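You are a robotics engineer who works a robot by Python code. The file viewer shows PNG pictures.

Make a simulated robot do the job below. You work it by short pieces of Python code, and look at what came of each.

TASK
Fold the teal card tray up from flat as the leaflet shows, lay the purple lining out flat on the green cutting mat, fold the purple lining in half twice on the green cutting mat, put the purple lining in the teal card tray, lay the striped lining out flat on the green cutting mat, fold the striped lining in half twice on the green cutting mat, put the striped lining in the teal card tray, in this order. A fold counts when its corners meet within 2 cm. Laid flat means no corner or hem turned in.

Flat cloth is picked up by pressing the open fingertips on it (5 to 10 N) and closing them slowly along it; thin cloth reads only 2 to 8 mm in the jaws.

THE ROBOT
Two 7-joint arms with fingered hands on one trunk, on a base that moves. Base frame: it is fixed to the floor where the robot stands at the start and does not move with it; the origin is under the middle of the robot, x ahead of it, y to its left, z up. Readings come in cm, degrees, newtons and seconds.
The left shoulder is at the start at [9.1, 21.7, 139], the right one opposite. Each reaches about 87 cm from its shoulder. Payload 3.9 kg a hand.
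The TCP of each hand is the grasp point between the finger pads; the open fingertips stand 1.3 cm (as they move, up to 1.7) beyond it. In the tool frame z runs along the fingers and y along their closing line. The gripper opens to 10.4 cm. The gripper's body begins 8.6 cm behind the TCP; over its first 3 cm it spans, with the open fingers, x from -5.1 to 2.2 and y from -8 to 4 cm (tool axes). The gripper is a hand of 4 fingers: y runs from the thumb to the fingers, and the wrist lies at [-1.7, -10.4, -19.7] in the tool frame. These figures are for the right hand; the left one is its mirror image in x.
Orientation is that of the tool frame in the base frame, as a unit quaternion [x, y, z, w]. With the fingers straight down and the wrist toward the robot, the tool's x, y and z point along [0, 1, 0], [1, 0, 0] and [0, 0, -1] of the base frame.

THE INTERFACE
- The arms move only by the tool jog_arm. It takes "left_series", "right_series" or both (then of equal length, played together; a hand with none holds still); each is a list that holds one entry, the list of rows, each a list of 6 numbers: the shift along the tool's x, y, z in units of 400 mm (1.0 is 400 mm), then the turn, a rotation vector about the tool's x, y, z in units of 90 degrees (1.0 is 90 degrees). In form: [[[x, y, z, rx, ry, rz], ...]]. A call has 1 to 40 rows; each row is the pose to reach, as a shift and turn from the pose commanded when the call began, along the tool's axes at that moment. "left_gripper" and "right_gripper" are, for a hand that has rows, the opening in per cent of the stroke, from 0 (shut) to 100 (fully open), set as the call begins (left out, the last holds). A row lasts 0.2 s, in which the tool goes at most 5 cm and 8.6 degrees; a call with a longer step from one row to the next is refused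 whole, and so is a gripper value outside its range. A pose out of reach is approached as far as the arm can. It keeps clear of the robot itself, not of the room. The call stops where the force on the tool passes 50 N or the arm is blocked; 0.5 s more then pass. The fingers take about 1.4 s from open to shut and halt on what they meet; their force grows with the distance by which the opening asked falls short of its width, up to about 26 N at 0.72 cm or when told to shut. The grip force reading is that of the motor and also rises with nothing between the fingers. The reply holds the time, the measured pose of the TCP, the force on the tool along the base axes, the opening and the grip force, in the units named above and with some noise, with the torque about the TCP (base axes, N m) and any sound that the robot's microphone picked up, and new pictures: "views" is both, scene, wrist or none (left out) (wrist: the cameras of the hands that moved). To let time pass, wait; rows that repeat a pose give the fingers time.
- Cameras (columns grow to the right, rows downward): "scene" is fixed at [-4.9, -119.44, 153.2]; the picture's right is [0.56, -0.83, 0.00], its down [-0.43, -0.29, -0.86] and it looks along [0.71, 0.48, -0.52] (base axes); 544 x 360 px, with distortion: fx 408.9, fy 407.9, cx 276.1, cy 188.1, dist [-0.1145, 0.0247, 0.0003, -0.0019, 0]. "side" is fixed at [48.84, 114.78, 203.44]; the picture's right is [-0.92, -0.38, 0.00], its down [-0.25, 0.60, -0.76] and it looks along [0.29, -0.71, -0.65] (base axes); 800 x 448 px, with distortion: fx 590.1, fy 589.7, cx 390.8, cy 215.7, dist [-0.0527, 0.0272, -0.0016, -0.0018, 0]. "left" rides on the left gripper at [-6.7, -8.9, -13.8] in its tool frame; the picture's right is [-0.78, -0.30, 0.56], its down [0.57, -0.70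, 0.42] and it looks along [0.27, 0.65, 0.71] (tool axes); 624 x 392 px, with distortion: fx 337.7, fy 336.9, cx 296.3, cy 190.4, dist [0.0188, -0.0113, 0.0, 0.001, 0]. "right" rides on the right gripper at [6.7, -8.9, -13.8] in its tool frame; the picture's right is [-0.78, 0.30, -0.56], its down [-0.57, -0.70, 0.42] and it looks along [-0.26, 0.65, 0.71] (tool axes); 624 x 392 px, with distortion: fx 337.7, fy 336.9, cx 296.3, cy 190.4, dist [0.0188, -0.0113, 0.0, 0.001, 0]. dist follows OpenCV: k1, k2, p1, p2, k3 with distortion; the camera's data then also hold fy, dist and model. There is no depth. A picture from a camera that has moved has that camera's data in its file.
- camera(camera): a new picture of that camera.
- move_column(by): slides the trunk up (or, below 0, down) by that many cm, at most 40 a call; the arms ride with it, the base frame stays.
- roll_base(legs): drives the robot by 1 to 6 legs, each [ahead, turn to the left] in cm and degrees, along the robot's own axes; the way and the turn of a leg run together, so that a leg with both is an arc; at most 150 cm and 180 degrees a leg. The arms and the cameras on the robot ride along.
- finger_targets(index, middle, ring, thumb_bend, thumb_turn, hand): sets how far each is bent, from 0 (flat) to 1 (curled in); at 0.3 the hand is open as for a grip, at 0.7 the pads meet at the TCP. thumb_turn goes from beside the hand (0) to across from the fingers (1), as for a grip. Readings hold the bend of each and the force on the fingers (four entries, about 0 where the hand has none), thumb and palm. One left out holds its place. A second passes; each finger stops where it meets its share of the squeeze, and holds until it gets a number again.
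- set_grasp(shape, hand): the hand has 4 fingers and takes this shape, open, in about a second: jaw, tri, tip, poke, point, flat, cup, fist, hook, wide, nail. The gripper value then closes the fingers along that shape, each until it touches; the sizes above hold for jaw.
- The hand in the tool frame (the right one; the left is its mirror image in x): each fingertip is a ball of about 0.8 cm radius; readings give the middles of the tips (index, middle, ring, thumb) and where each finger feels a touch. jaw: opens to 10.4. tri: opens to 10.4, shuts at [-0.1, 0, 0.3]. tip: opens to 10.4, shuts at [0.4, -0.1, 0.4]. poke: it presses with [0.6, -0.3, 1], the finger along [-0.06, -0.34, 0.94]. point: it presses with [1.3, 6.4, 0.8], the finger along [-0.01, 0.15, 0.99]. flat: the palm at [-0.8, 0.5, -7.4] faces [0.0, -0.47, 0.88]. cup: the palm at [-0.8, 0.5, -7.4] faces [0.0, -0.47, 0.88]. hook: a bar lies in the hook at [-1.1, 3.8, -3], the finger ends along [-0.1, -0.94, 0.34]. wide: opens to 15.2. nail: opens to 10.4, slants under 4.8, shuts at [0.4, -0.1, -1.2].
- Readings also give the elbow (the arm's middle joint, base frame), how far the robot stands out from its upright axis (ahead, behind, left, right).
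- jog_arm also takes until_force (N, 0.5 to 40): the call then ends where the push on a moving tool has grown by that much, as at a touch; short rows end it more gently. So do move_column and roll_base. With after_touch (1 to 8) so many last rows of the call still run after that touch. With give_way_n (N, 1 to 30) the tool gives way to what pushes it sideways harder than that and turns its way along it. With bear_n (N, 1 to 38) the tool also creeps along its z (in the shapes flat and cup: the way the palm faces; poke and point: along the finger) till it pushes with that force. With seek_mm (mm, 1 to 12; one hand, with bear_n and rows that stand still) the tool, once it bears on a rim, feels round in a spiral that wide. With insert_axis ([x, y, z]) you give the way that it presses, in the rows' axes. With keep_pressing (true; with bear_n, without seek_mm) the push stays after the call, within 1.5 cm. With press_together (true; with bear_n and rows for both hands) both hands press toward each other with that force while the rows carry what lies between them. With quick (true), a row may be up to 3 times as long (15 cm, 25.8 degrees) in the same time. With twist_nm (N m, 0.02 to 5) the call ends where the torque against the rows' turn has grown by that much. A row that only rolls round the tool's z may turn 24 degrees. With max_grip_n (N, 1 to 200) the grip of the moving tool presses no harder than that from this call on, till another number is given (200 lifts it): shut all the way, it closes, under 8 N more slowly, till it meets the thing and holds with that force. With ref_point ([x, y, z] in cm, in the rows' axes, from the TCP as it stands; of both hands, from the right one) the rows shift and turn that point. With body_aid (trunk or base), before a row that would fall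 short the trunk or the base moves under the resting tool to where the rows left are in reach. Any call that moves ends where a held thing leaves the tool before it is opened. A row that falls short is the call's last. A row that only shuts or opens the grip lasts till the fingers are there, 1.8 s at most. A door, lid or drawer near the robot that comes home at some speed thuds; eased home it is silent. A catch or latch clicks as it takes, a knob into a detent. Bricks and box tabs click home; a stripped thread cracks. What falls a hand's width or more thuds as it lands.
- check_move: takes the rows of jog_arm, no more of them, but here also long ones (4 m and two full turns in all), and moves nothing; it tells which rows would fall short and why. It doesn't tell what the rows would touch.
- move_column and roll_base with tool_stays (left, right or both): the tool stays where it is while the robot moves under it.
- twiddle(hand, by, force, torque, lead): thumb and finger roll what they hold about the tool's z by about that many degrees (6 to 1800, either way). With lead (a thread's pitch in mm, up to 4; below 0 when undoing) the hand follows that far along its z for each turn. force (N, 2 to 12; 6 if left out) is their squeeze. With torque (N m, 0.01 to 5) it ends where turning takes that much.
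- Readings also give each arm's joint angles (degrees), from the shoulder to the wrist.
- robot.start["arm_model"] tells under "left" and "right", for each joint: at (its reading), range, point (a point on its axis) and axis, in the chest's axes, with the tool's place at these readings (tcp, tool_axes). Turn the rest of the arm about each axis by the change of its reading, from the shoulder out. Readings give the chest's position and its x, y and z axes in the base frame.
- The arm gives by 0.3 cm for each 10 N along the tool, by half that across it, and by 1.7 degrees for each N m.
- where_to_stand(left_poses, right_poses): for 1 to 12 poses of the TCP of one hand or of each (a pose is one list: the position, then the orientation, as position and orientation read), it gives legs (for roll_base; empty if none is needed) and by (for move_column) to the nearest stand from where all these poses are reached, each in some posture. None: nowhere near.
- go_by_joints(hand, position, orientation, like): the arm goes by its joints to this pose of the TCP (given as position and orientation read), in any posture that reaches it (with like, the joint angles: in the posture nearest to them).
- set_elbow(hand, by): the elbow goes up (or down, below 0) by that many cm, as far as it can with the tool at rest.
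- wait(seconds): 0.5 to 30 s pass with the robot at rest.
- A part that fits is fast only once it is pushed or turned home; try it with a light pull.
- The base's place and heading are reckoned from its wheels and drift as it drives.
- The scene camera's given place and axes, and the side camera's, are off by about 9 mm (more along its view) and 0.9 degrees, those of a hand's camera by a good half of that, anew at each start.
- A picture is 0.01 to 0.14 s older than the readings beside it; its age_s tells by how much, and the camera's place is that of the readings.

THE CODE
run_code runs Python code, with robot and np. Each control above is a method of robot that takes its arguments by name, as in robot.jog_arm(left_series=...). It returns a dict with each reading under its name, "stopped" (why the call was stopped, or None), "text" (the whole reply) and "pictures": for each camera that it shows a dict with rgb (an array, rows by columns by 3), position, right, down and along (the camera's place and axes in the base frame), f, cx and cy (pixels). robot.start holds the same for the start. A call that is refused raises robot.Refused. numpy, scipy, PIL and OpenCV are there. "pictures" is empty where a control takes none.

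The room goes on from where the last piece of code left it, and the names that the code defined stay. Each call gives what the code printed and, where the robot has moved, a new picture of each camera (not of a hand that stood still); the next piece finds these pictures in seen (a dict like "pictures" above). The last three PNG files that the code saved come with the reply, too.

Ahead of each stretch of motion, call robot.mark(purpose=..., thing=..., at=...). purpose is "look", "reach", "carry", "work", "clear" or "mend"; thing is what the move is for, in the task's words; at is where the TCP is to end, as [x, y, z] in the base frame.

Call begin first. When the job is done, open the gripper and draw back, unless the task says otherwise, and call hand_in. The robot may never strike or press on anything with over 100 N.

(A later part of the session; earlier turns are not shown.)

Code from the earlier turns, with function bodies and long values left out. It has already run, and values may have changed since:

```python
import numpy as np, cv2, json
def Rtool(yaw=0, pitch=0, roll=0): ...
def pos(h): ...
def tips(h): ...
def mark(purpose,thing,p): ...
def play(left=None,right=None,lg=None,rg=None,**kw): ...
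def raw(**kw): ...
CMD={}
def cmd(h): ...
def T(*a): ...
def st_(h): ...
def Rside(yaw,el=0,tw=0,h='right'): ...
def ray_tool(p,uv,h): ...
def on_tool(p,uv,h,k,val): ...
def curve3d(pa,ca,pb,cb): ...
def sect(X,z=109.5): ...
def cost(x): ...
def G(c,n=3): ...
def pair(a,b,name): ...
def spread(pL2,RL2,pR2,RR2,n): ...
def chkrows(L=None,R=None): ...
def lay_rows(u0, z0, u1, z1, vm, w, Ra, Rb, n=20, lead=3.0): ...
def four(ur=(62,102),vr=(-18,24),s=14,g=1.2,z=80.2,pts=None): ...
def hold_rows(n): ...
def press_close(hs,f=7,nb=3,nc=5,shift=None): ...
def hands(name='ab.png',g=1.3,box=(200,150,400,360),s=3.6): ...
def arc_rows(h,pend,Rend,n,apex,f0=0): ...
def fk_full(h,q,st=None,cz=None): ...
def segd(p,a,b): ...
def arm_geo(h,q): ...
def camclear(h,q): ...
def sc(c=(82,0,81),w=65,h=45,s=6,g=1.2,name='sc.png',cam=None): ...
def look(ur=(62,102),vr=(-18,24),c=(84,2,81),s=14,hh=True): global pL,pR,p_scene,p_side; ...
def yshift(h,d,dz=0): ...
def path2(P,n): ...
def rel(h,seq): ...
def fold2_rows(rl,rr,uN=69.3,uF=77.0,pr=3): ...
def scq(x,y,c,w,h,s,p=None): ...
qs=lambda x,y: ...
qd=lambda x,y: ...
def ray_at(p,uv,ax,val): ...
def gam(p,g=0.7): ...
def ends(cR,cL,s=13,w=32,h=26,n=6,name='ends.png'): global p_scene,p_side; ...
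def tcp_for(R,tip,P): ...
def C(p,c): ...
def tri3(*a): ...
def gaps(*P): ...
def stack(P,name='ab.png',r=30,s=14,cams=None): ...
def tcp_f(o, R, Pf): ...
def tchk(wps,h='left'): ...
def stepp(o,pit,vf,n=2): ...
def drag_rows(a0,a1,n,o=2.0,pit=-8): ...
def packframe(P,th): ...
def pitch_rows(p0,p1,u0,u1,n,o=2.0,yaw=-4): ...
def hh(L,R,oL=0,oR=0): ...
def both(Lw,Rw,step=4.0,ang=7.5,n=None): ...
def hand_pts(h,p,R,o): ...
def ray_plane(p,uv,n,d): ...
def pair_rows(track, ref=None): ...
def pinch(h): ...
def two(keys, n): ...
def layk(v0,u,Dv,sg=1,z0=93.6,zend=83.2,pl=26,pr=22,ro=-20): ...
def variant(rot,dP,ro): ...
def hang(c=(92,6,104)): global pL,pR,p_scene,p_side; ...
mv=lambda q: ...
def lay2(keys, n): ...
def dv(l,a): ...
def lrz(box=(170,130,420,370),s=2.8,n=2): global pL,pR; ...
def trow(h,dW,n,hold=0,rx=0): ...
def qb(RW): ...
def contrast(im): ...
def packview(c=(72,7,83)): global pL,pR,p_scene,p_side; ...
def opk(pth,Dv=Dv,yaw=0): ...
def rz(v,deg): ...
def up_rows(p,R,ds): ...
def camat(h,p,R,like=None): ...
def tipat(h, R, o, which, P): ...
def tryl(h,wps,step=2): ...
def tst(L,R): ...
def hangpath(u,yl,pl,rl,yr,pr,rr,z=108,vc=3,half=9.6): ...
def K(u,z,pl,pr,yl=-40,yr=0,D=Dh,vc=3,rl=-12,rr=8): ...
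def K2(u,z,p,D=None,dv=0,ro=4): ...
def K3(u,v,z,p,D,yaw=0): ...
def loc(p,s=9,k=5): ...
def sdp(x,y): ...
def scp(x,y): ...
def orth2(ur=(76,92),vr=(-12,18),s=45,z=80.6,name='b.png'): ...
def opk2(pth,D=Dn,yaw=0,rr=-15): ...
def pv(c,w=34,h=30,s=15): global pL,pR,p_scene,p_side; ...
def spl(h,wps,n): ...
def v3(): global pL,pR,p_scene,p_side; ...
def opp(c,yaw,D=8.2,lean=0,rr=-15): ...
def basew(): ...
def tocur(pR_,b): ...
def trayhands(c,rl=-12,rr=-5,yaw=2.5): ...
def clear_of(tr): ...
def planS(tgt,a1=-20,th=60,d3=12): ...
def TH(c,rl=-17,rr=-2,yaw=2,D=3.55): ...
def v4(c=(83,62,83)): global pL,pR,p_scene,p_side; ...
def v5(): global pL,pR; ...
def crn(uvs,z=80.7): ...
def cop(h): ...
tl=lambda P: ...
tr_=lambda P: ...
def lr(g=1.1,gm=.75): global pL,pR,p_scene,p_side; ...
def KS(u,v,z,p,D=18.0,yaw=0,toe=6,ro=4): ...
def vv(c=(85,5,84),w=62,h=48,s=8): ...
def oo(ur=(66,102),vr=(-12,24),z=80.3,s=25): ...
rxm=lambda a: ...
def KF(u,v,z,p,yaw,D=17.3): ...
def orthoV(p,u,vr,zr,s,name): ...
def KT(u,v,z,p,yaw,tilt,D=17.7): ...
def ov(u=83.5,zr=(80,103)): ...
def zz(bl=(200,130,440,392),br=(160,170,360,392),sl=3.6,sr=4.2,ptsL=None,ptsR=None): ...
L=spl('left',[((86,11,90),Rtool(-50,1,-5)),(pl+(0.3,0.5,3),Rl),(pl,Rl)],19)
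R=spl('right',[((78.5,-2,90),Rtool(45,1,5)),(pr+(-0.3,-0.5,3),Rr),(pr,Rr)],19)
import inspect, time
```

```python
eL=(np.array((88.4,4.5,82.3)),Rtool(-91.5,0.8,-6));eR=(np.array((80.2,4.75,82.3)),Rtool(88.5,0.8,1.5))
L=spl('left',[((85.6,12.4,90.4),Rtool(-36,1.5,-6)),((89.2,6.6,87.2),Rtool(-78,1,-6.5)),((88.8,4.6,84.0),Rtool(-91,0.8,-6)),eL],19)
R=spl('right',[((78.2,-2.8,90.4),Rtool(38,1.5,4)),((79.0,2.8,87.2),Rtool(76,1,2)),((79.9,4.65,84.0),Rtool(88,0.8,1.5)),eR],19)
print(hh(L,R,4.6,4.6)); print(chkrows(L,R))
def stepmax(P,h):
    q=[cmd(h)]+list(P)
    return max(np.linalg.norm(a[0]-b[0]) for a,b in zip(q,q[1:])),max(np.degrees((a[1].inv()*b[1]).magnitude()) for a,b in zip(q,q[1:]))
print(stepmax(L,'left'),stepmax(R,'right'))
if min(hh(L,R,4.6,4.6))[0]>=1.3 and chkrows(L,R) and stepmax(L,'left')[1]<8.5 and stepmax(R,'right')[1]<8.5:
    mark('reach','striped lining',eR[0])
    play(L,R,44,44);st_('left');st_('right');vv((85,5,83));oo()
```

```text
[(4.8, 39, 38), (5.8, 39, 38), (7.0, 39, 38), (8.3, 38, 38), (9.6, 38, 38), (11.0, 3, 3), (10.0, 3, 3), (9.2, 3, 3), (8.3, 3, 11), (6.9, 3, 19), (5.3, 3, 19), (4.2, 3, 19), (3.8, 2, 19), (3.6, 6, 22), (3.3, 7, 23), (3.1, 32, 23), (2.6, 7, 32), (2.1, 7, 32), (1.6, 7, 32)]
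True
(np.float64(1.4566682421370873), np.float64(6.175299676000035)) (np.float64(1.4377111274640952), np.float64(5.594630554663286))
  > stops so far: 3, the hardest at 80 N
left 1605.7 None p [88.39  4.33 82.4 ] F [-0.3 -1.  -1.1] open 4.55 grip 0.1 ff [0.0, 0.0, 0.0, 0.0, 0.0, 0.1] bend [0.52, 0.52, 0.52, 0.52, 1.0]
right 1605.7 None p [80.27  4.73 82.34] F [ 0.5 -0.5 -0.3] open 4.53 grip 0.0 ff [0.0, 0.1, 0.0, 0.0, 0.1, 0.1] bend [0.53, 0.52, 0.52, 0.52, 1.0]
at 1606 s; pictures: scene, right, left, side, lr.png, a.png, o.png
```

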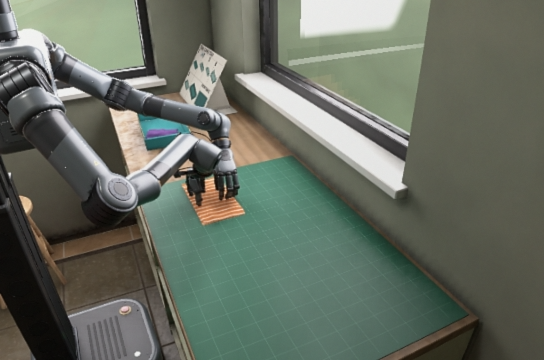

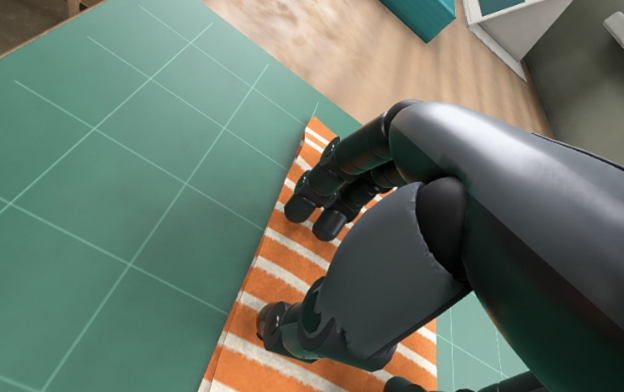

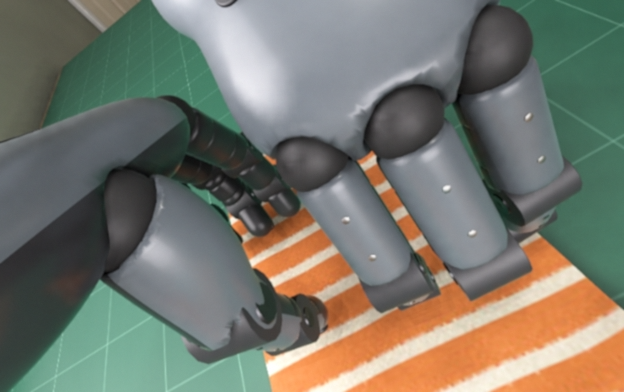

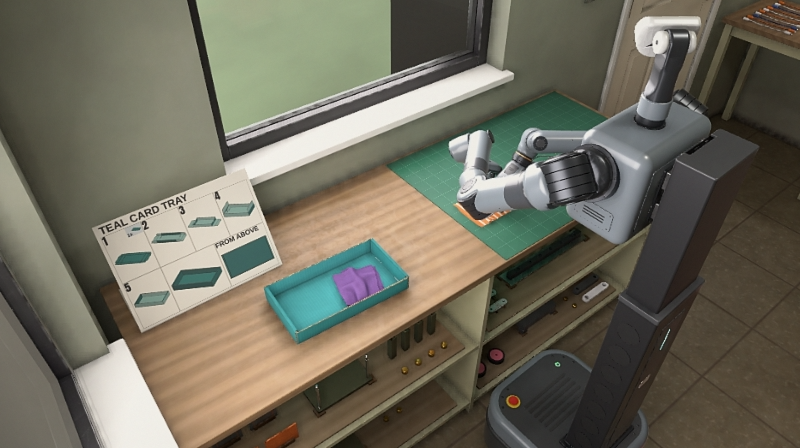

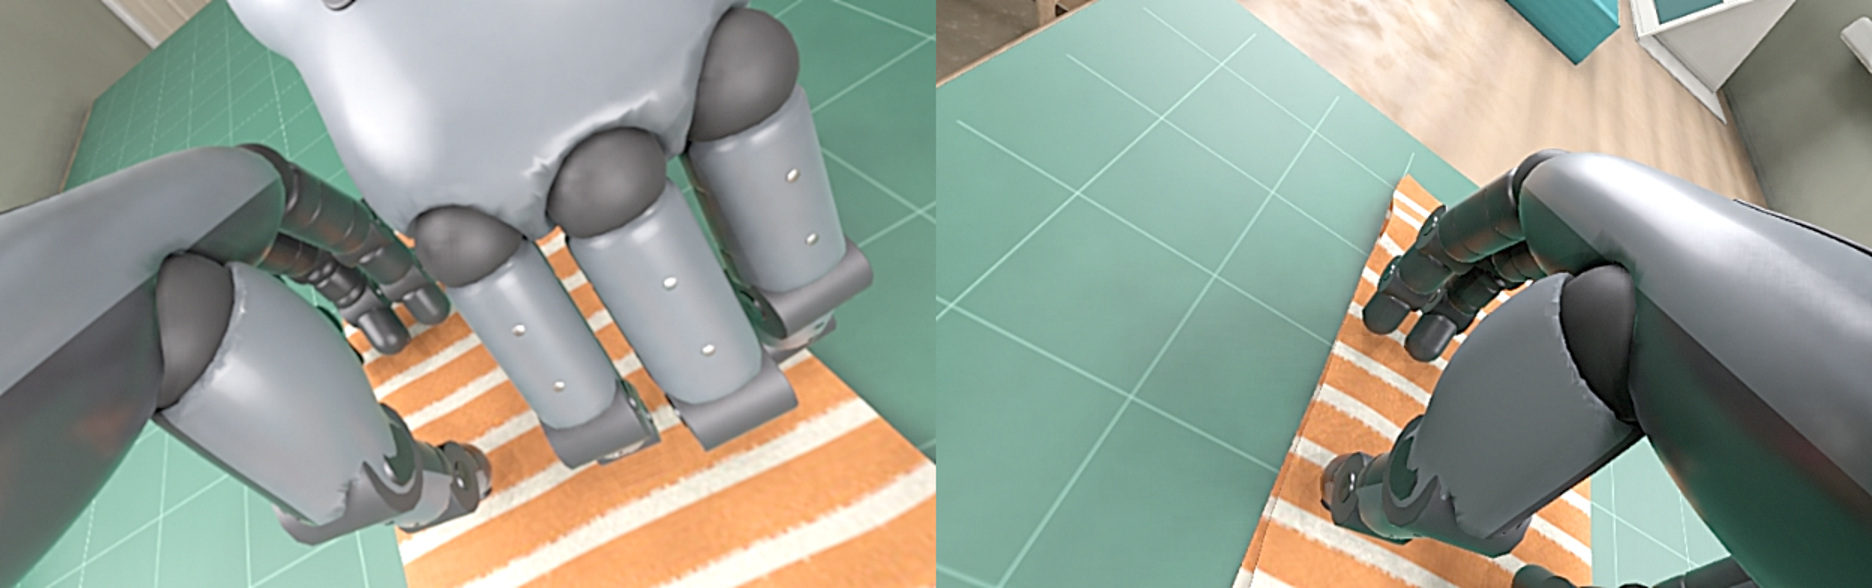

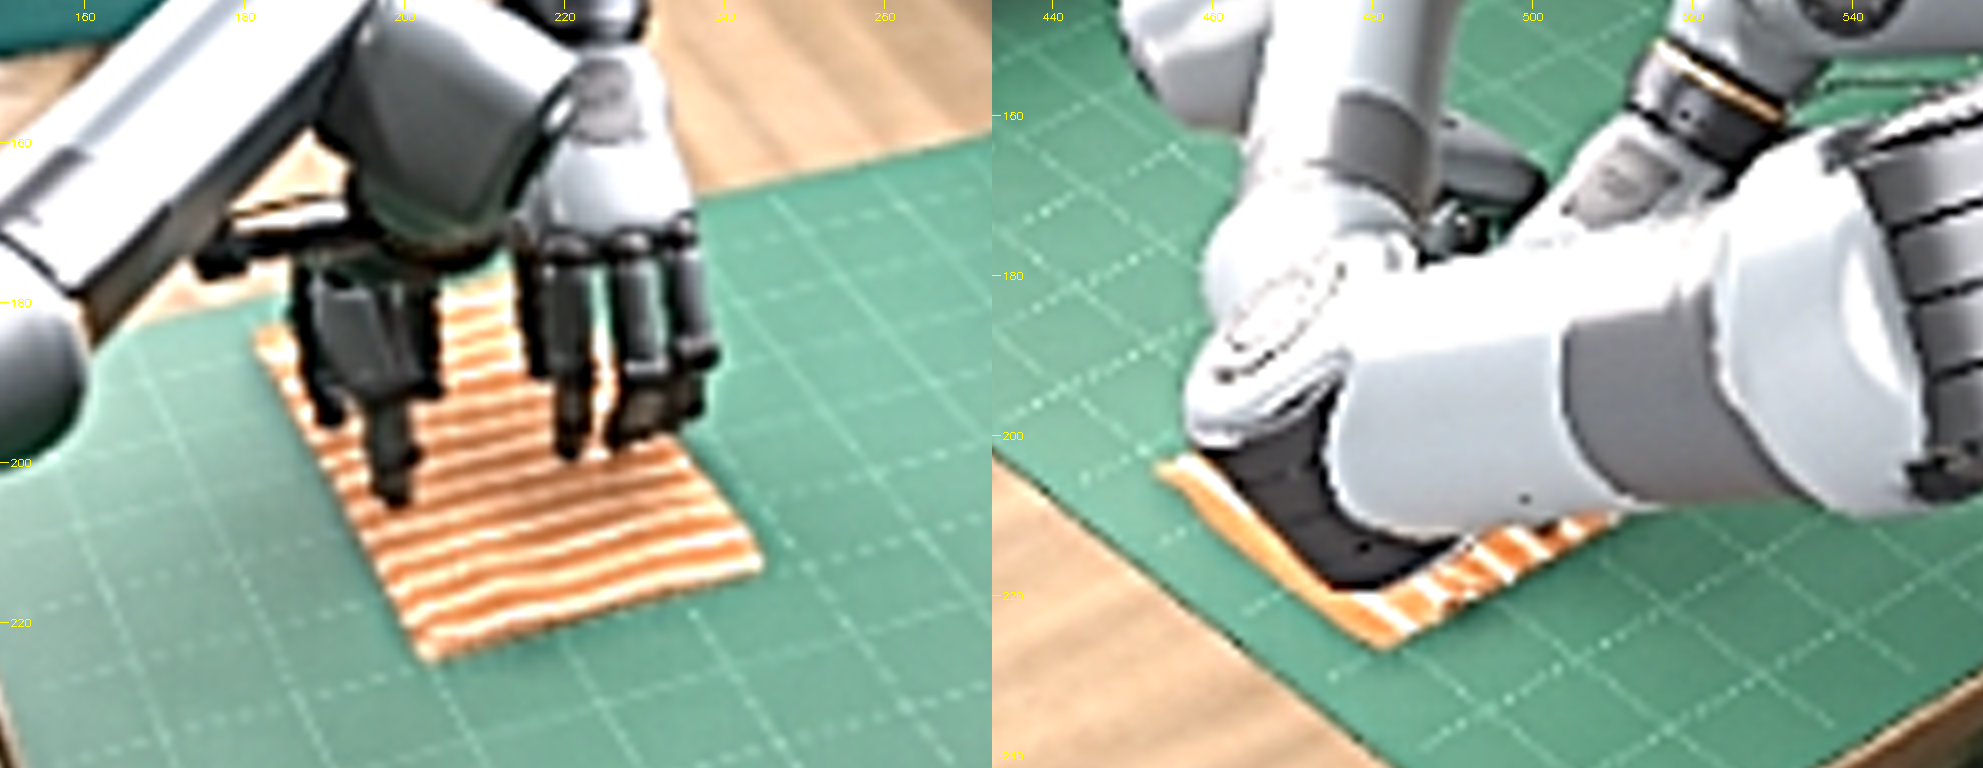

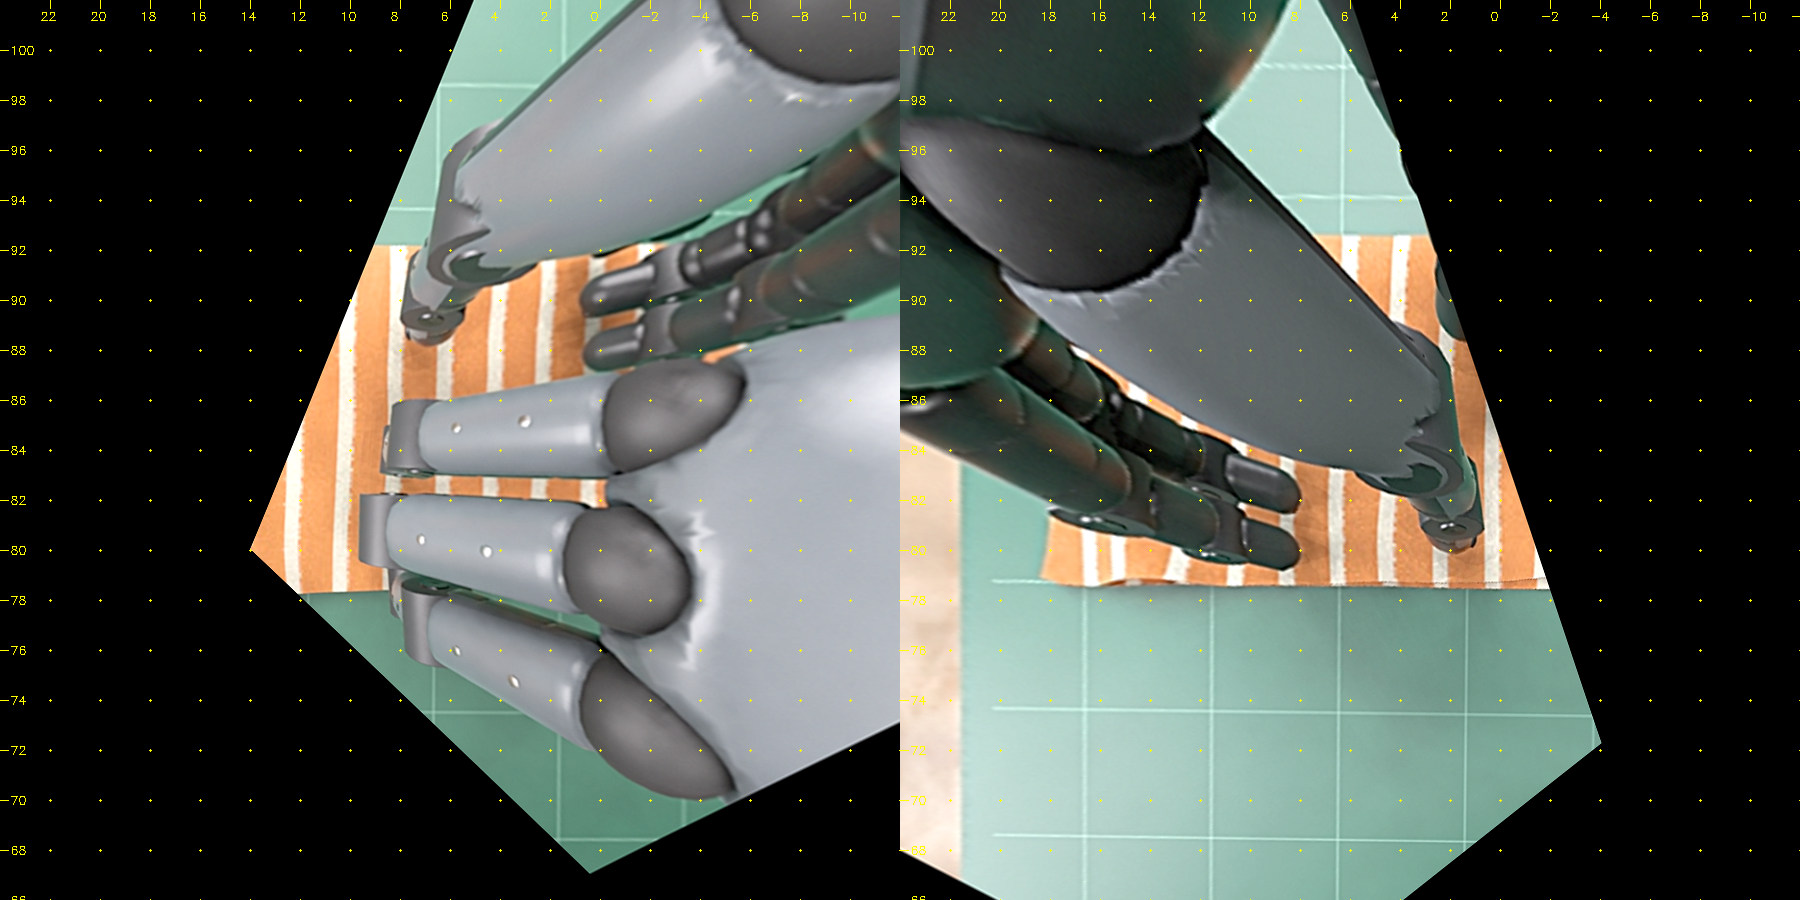

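```python
mark('reach','striped lining',(80.25,4.75,81.6))
raw(left_series=trow('left',(0,0.05,-0.55),2,3),right_series=trow('right',(0,0,-0.5),2,3),bear_n=7)
CMD['left']=CMD['right']=None
for h in ('left','right'): st_(h);print(cop(h));print(np.round(tips(h),2))
lr()
```

```text
> stops so far: 3, the hardest at 80 N
left 1607.0 None p [88.4   4.34 81.79] F [-0.3 -1.   7.8] open 4.53 grip 0.0 ff [0.0, 0.0, 0.0, 0.0, 0.0, 0.0] bend [0.52, 0.53, 0.52, 0.54, 1.0]
(array([-0.3, -1. ,  7.8]), array([0.8, 2.4]))
[[87.39  1.21 81.54]
 [89.32  1.3  81.35]
 [91.5   1.22 81.53]
 [88.4   7.54 81.39]]
right 1607.0 None p [80.13  4.89 81.81] F [-1.3  0.9  8.8] open 4.54 grip 0.0 ff [0.0, 0.0, 0.1, 0.1, 0.1, 0.1] bend [0.52, 0.52, 0.52, 0.54, 1.0]
(array([-1.3,  0.9,  8.8]), array([-0.3, -4.1]))
[[79.22  7.98 81.5 ]
 [81.31  7.92 81.4 ]
 [83.46  7.92 81.62]
 [80.07  1.81 81.49]]
at 1607 s; pictures: scene, right, left, side, lr.png
```

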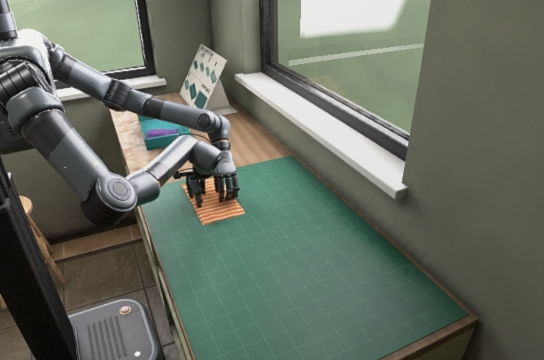

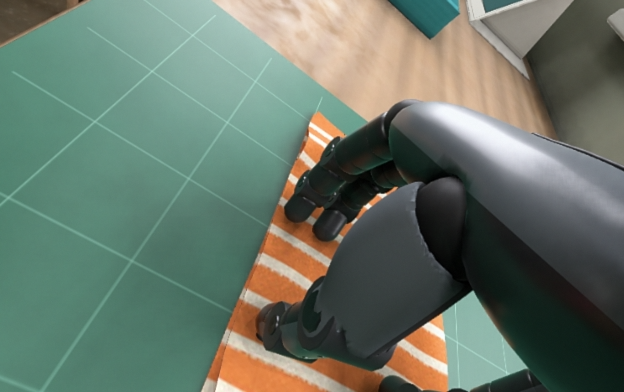

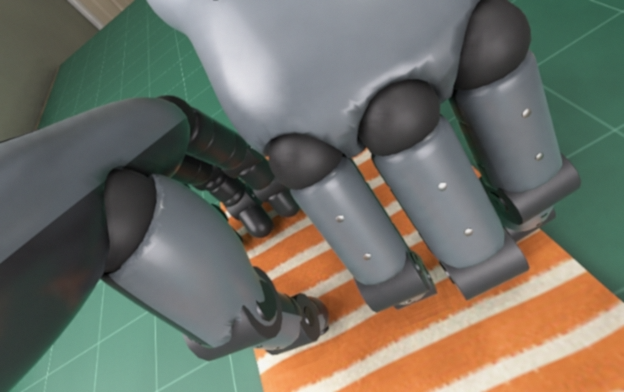

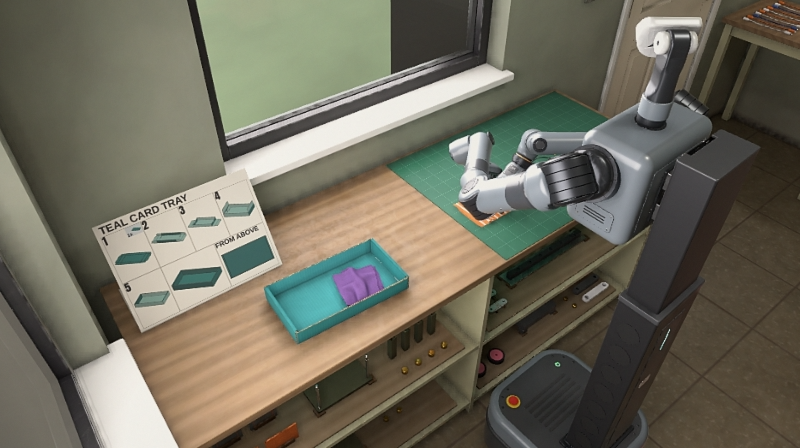

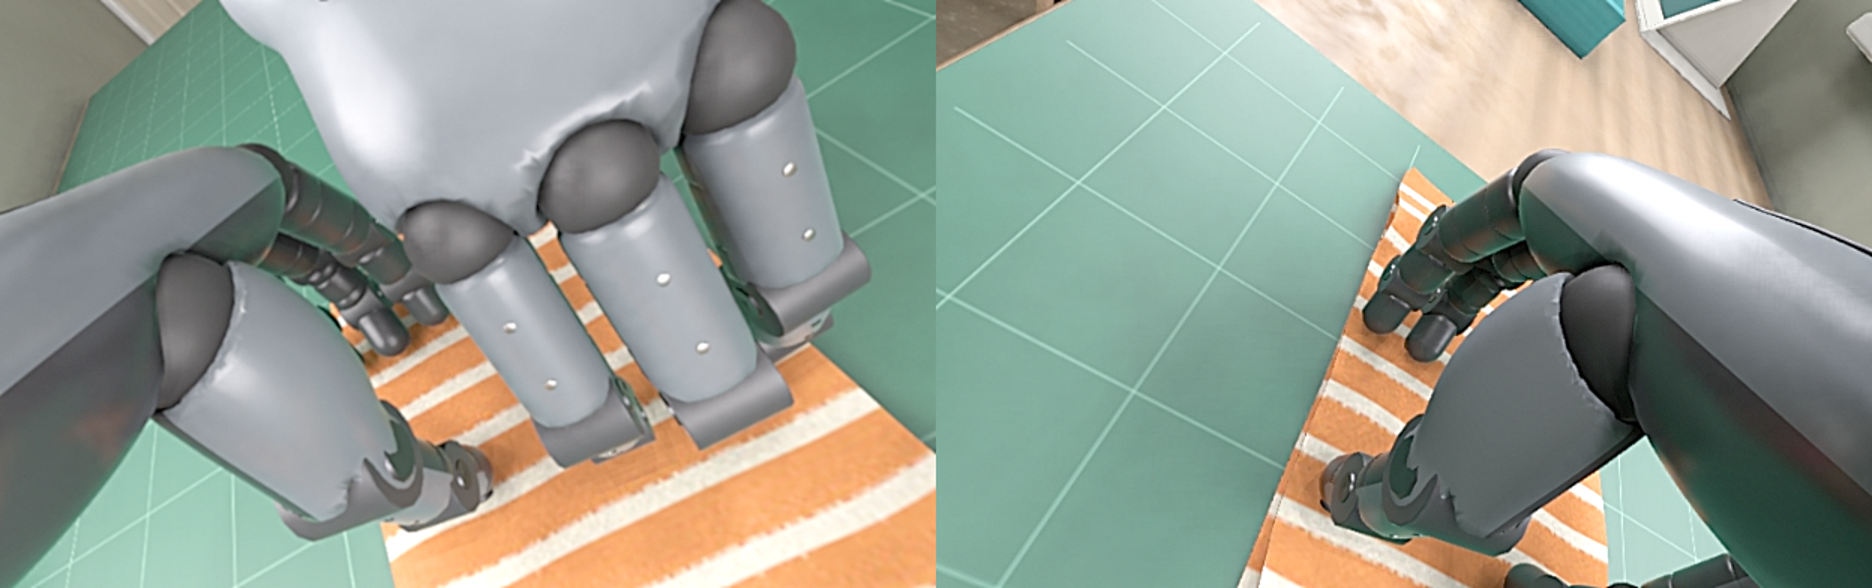

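```python
raw(left_series=trow('left',(0,0,0),1,2,rx=1.2),right_series=trow('right',(0,-0.05,0),1,2,rx=1.9),bear_n=7.5)
CMD['left']=CMD['right']=None
for h in ('left','right'): st_(h);print(cop(h));print(np.round(tips(h),2))
```

```text
> stops so far: 3, the hardest at 80 N
left 1608.1 None p [88.42  4.31 81.78] F [0.2 0.9 7.9] open 4.53 grip 0.0 ff [0.0, 0.3, 0.1, 0.0, 0.0, 0.0] bend [0.52, 0.53, 0.52, 0.54, 1.0]
(array([0.2, 0.9, 7.9]), array([ 1.1, -3.2]))
[[87.39  1.18 81.48]
 [89.33  1.26 81.3 ]
 [91.51  1.17 81.49]
 [88.44  7.51 81.42]]
right 1608.1 None p [80.15  4.91 81.78] F [-0.9  0.6  6.8] open 4.62 grip 0.1 ff [0.0, 0.1, 0.1, 0.0, 0.1, 0.1] bend [0.52, 0.53, 0.52, 0.52, 1.0]
(array([-0.9,  0.6,  6.8]), array([0.3, 3.4]))
[[79.22  7.99 81.4 ]
 [81.32  7.93 81.3 ]
 [83.46  7.95 81.52]
 [80.06  1.67 81.58]]
at 1608 s; pictures: scene, side
```

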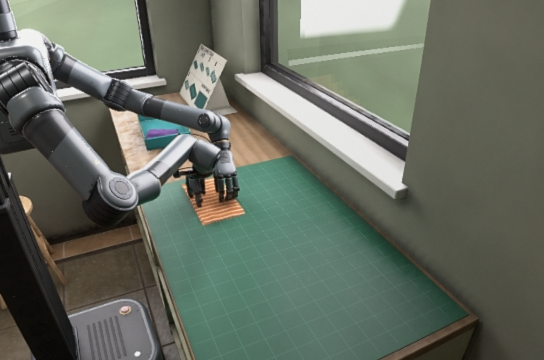

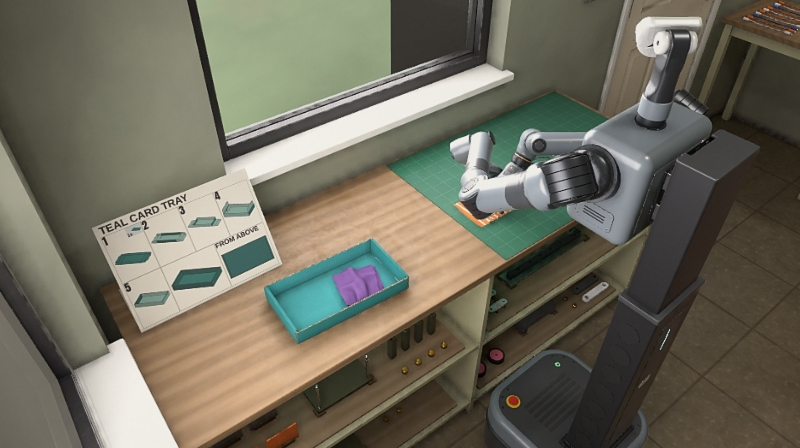

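```python
raw(left_series=trow('left',(0,0,0),1,2,rx=-0.55),right_series=trow('right',(0,0,0),1,2,rx=-0.8),bear_n=8)
CMD['left']=CMD['right']=None
for h in ('left','right'): st_(h);print(cop(h));print(np.round(tips(h),2))
```

```text
> stops so far: 3, the hardest at 80 N
left 1609.3 None p [88.42  4.31 81.78] F [-0.1  0.8  5.9] open 4.55 grip 0.0 ff [0.1, 0.7, 0.0, 0.0, 0.0, 0.1] bend [0.52, 0.53, 0.52, 0.51, 1.0]
(array([-0.1,  0.8,  5.9]), array([ 2. , -3.8]))
[[87.39  1.18 81.52]
 [89.32  1.26 81.33]
 [91.5   1.16 81.51]
 [88.52  7.54 81.55]]
right 1609.3 None p [80.23  4.8  81.64] F [-0.1 -0.5 10.3] open 4.62 grip 0.0 ff [0.1, 0.1, 0.0, 0.0, 0.0, 0.1] bend [0.53, 0.53, 0.52, 0.52, 1.0]
(array([-0.1, -0.5, 10.3]), array([0.1, 1.3]))
[[79.29  7.74 81.27]
 [81.44  7.72 81.18]
 [83.55  7.84 81.41]
 [80.15  1.57 81.4 ]]
at 1609 s; pictures: scene, side
```

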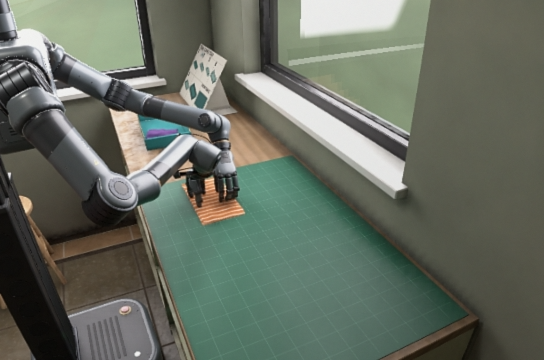

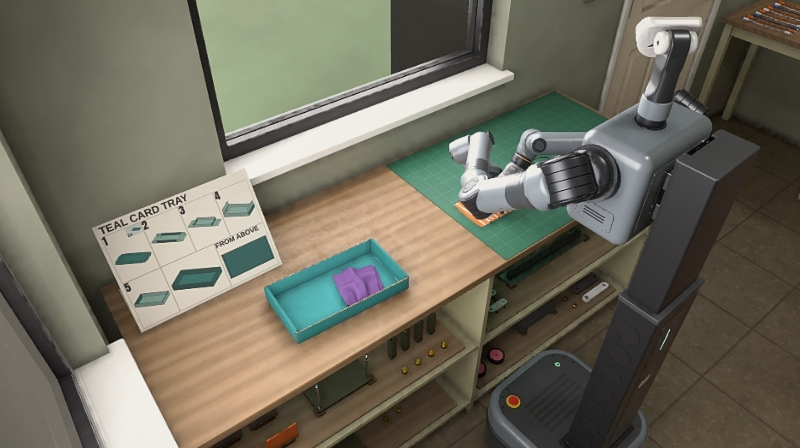

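```python
raw(left_series=trow('left',(0,0,0),1,2,rx=-0.8),right_series=trow('right',(0,0,0),1,2,rx=-0.1),bear_n=8)
CMD['left']=CMD['right']=None
for h in ('left','right'): st_(h);print(cop(h));print(np.round(tips(h),2))
```

```text
> stops so far: 3, the hardest at 80 N
left 1610.4 None p [88.44  4.35 81.79] F [-1.2  1.1  8.3] open 4.55 grip 0.0 ff [0.1, 0.4, 0.0, 0.0, 0.1, 0.0] bend [0.52, 0.52, 0.52, 0.53, 1.0]
(array([-1.2,  1.1,  8.3]), array([ 0.6, -0.3]))
[[87.4   1.22 81.56]
 [89.41  1.24 81.3 ]
 [91.51  1.2  81.58]
 [88.52  7.41 81.45]]
right 1610.4 None p [80.25  4.76 81.66] F [-0.8  0.2  9.7] open 4.59 grip 0.0 ff [0.0, 0.0, 0.0, 0.0, 0.0, 0.0] bend [0.52, 0.52, 0.52, 0.52, 1.0]
(array([-0.8,  0.2,  9.7]), array([ 0.6, -0.8]))
[[79.36  7.82 81.29]
 [81.49  7.79 81.25]
 [83.55  7.81 81.47]
 [80.17  1.53 81.41]]
at 1610 s; pictures: scene, side
```

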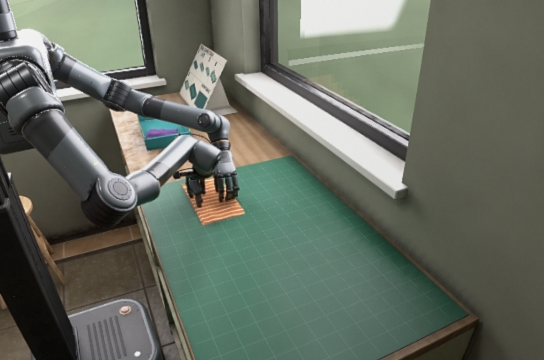

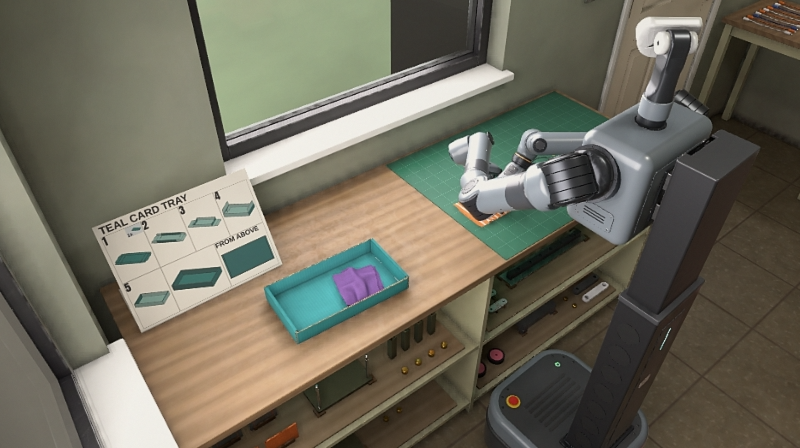

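```python
mark('work','striped lining',pos('right'))
raw(left_series=hold_rows(8),right_series=hold_rows(8),left_gripper=0.,right_gripper=0.,bear_n=8)
CMD['left']=CMD['right']=None
for h in ('left','right'): st_(h);print(cop(h));print(np.round(tips(h),2))
vv((85,5,83),w=45,h=35,s=11)
```

```text
> stops so far: 3, the hardest at 80 N
left 1612.5 None p [88.34  4.23 81.84] F [-0.1  1.   7.4] open 0.0 grip 26.1 ff [0.1, 0.0, 0.0, 0.1, 0.0, 0.1] bend [0.7, 0.7, 0.72, 0.7, 1.0]
(array([-0.1,  1. ,  7.4]), array([0.3, 0.8]))
[[87.56  3.95 81.56]
 [89.41  3.39 81.34]
 [91.23  4.05 81.63]
 [88.33  5.61 81.44]]
right 1612.5 None p [80.23  4.92 81.68] F [0.2 0.2 7.1] open 0.0 grip 23.2 ff [0.1, 0.0, 0.0, 0.0, 0.1, 0.1] bend [0.69, 0.71, 0.71, 0.68, 1.0]
(array([0.2, 0.2, 7.1]), array([ 0.1, -1.1]))
[[79.57  5.42 81.19]
 [81.26  5.2  81.31]
 [83.13  4.93 81.49]
 [80.24  3.33 81.34]]
at 1613 s; pictures: scene, right, left, side, lr.png, a.png
```

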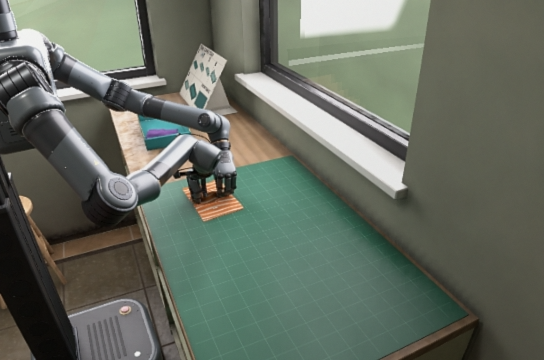

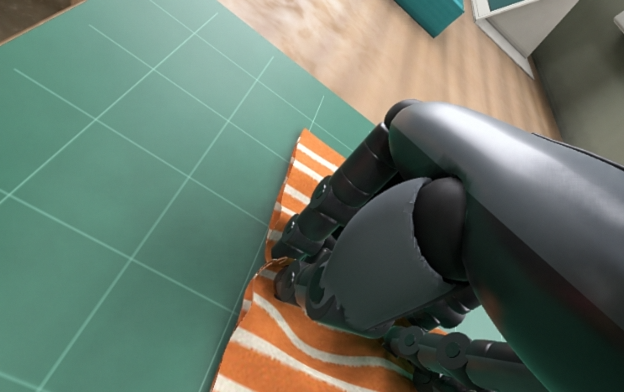

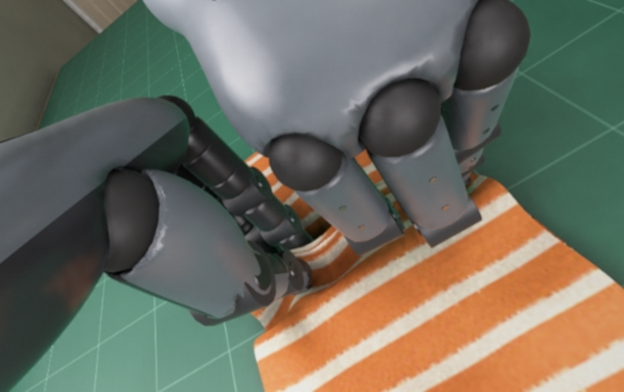

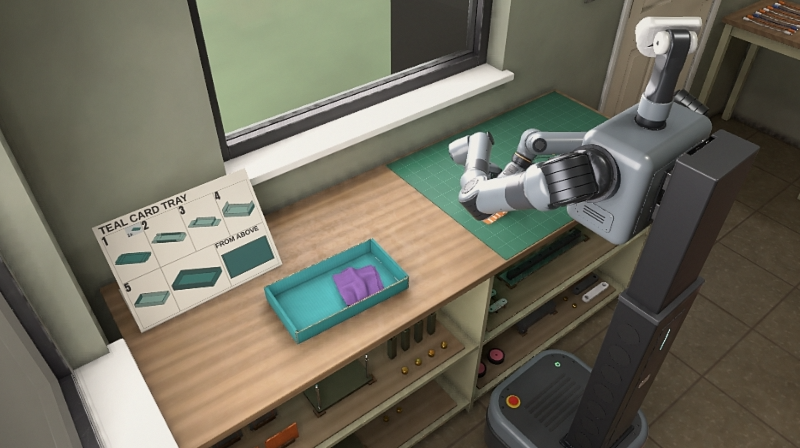

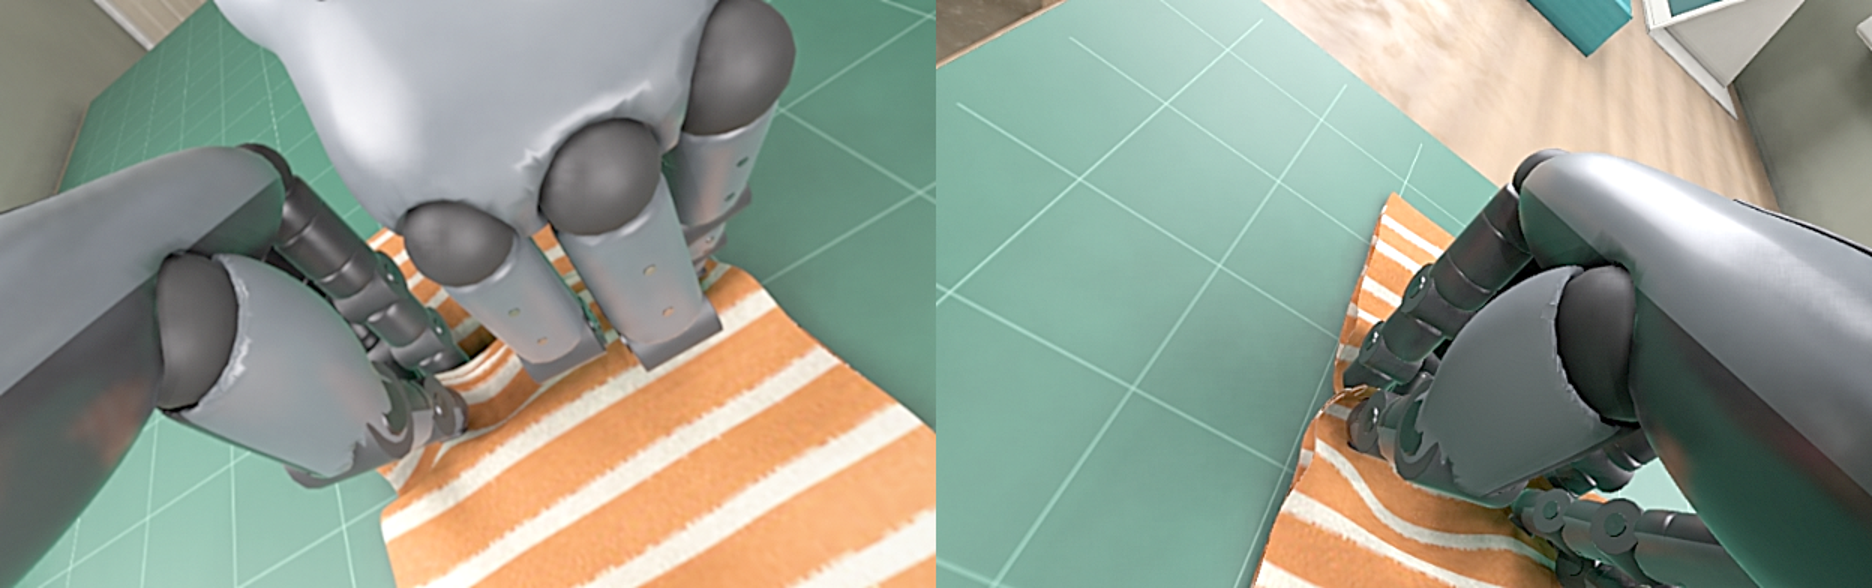

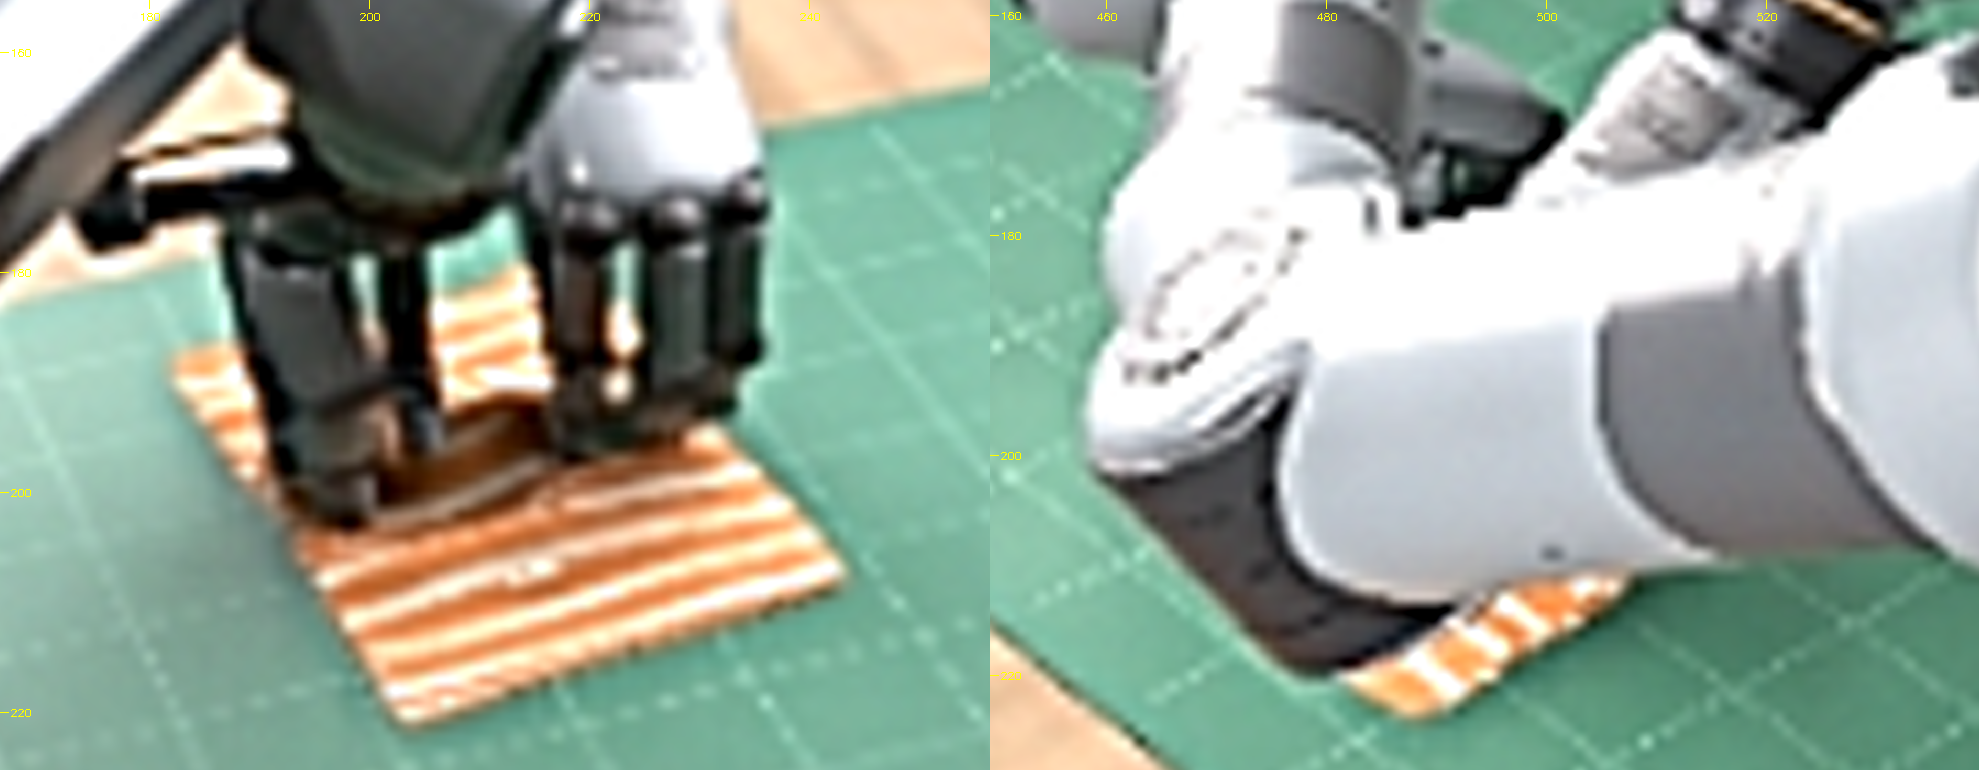

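```python
zz((230,190,400,340),(200,190,340,350),6,6)
```

```text
at 1613 s; pictures: hb.png
```

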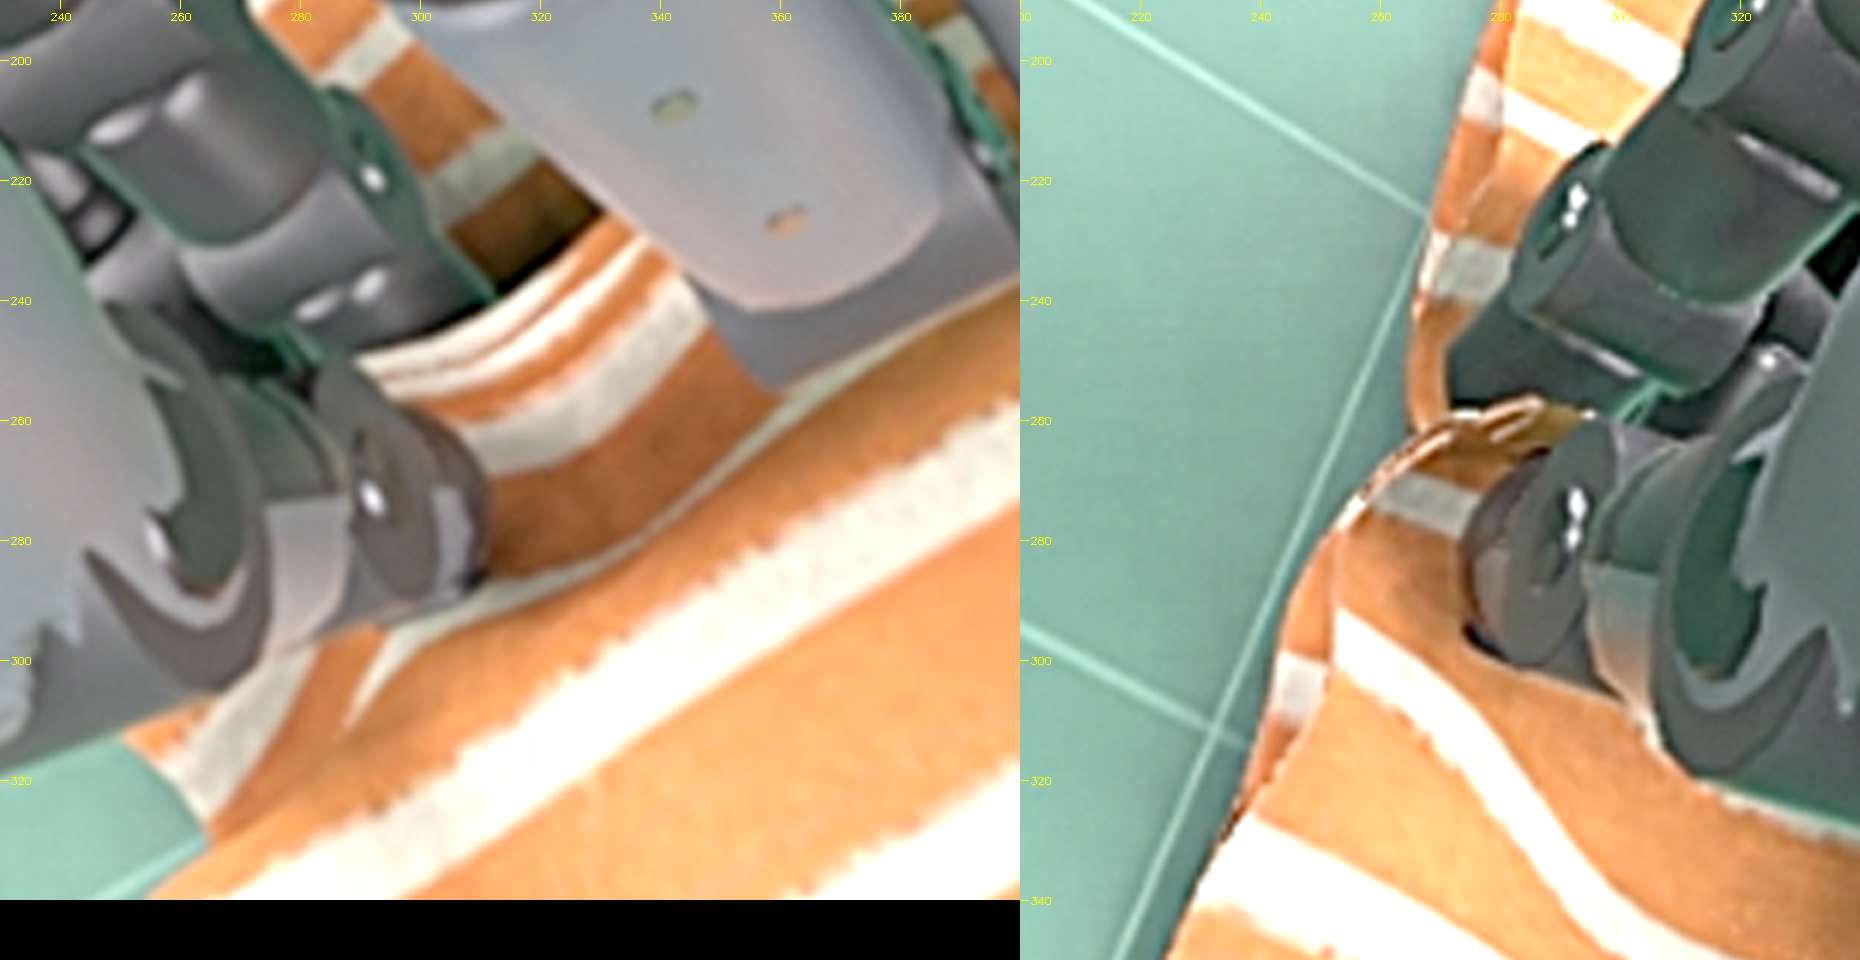

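```python
mark('work','striped lining',pos('right')+np.array((0,0,4)))
(a,Ra),(b,Rb)=cmd('left'),cmd('right')
print(np.round(a,2),np.round(b,2))
L=[(a+np.array((0,0,z)),Ra) for z in (0.4,1.1,2.0,3.0,3.7,4.0)];R=[(b+np.array((0,0,z+0.1*z/4)),Rb) for z in (0.4,1.1,2.0,3.0,3.7,4.0)]
assert chkrows(L,R)
play(L,R)
for h in ('left','right'): st_(h)
vv((85,5,83),w=45,h=35,s=11)
```

```text
[88.33  4.22 81.62] [80.23  4.92 81.47]
  > stops so far: 3, the hardest at 80 N
left 1615.3 None p [88.36  4.41 85.21] F [-2.1  0.3  1.3] open 0.0 grip 26.0 ff [0.1, 0.0, 0.0, 0.0, 0.0, 0.1] bend [0.7, 0.71, 0.72, 0.69, 1.0]
right 1615.3 None p [80.27  4.88 85.35] F [ 1.4  0.6 -0.2] open 0.0 grip 25.6 ff [0.0, 0.1, 0.0, 0.0, 0.0, 0.0] bend [0.7, 0.71, 0.71, 0.68, 1.0]
at 1615 s; pictures: scene, right, left, side, lr.png, a.png
```

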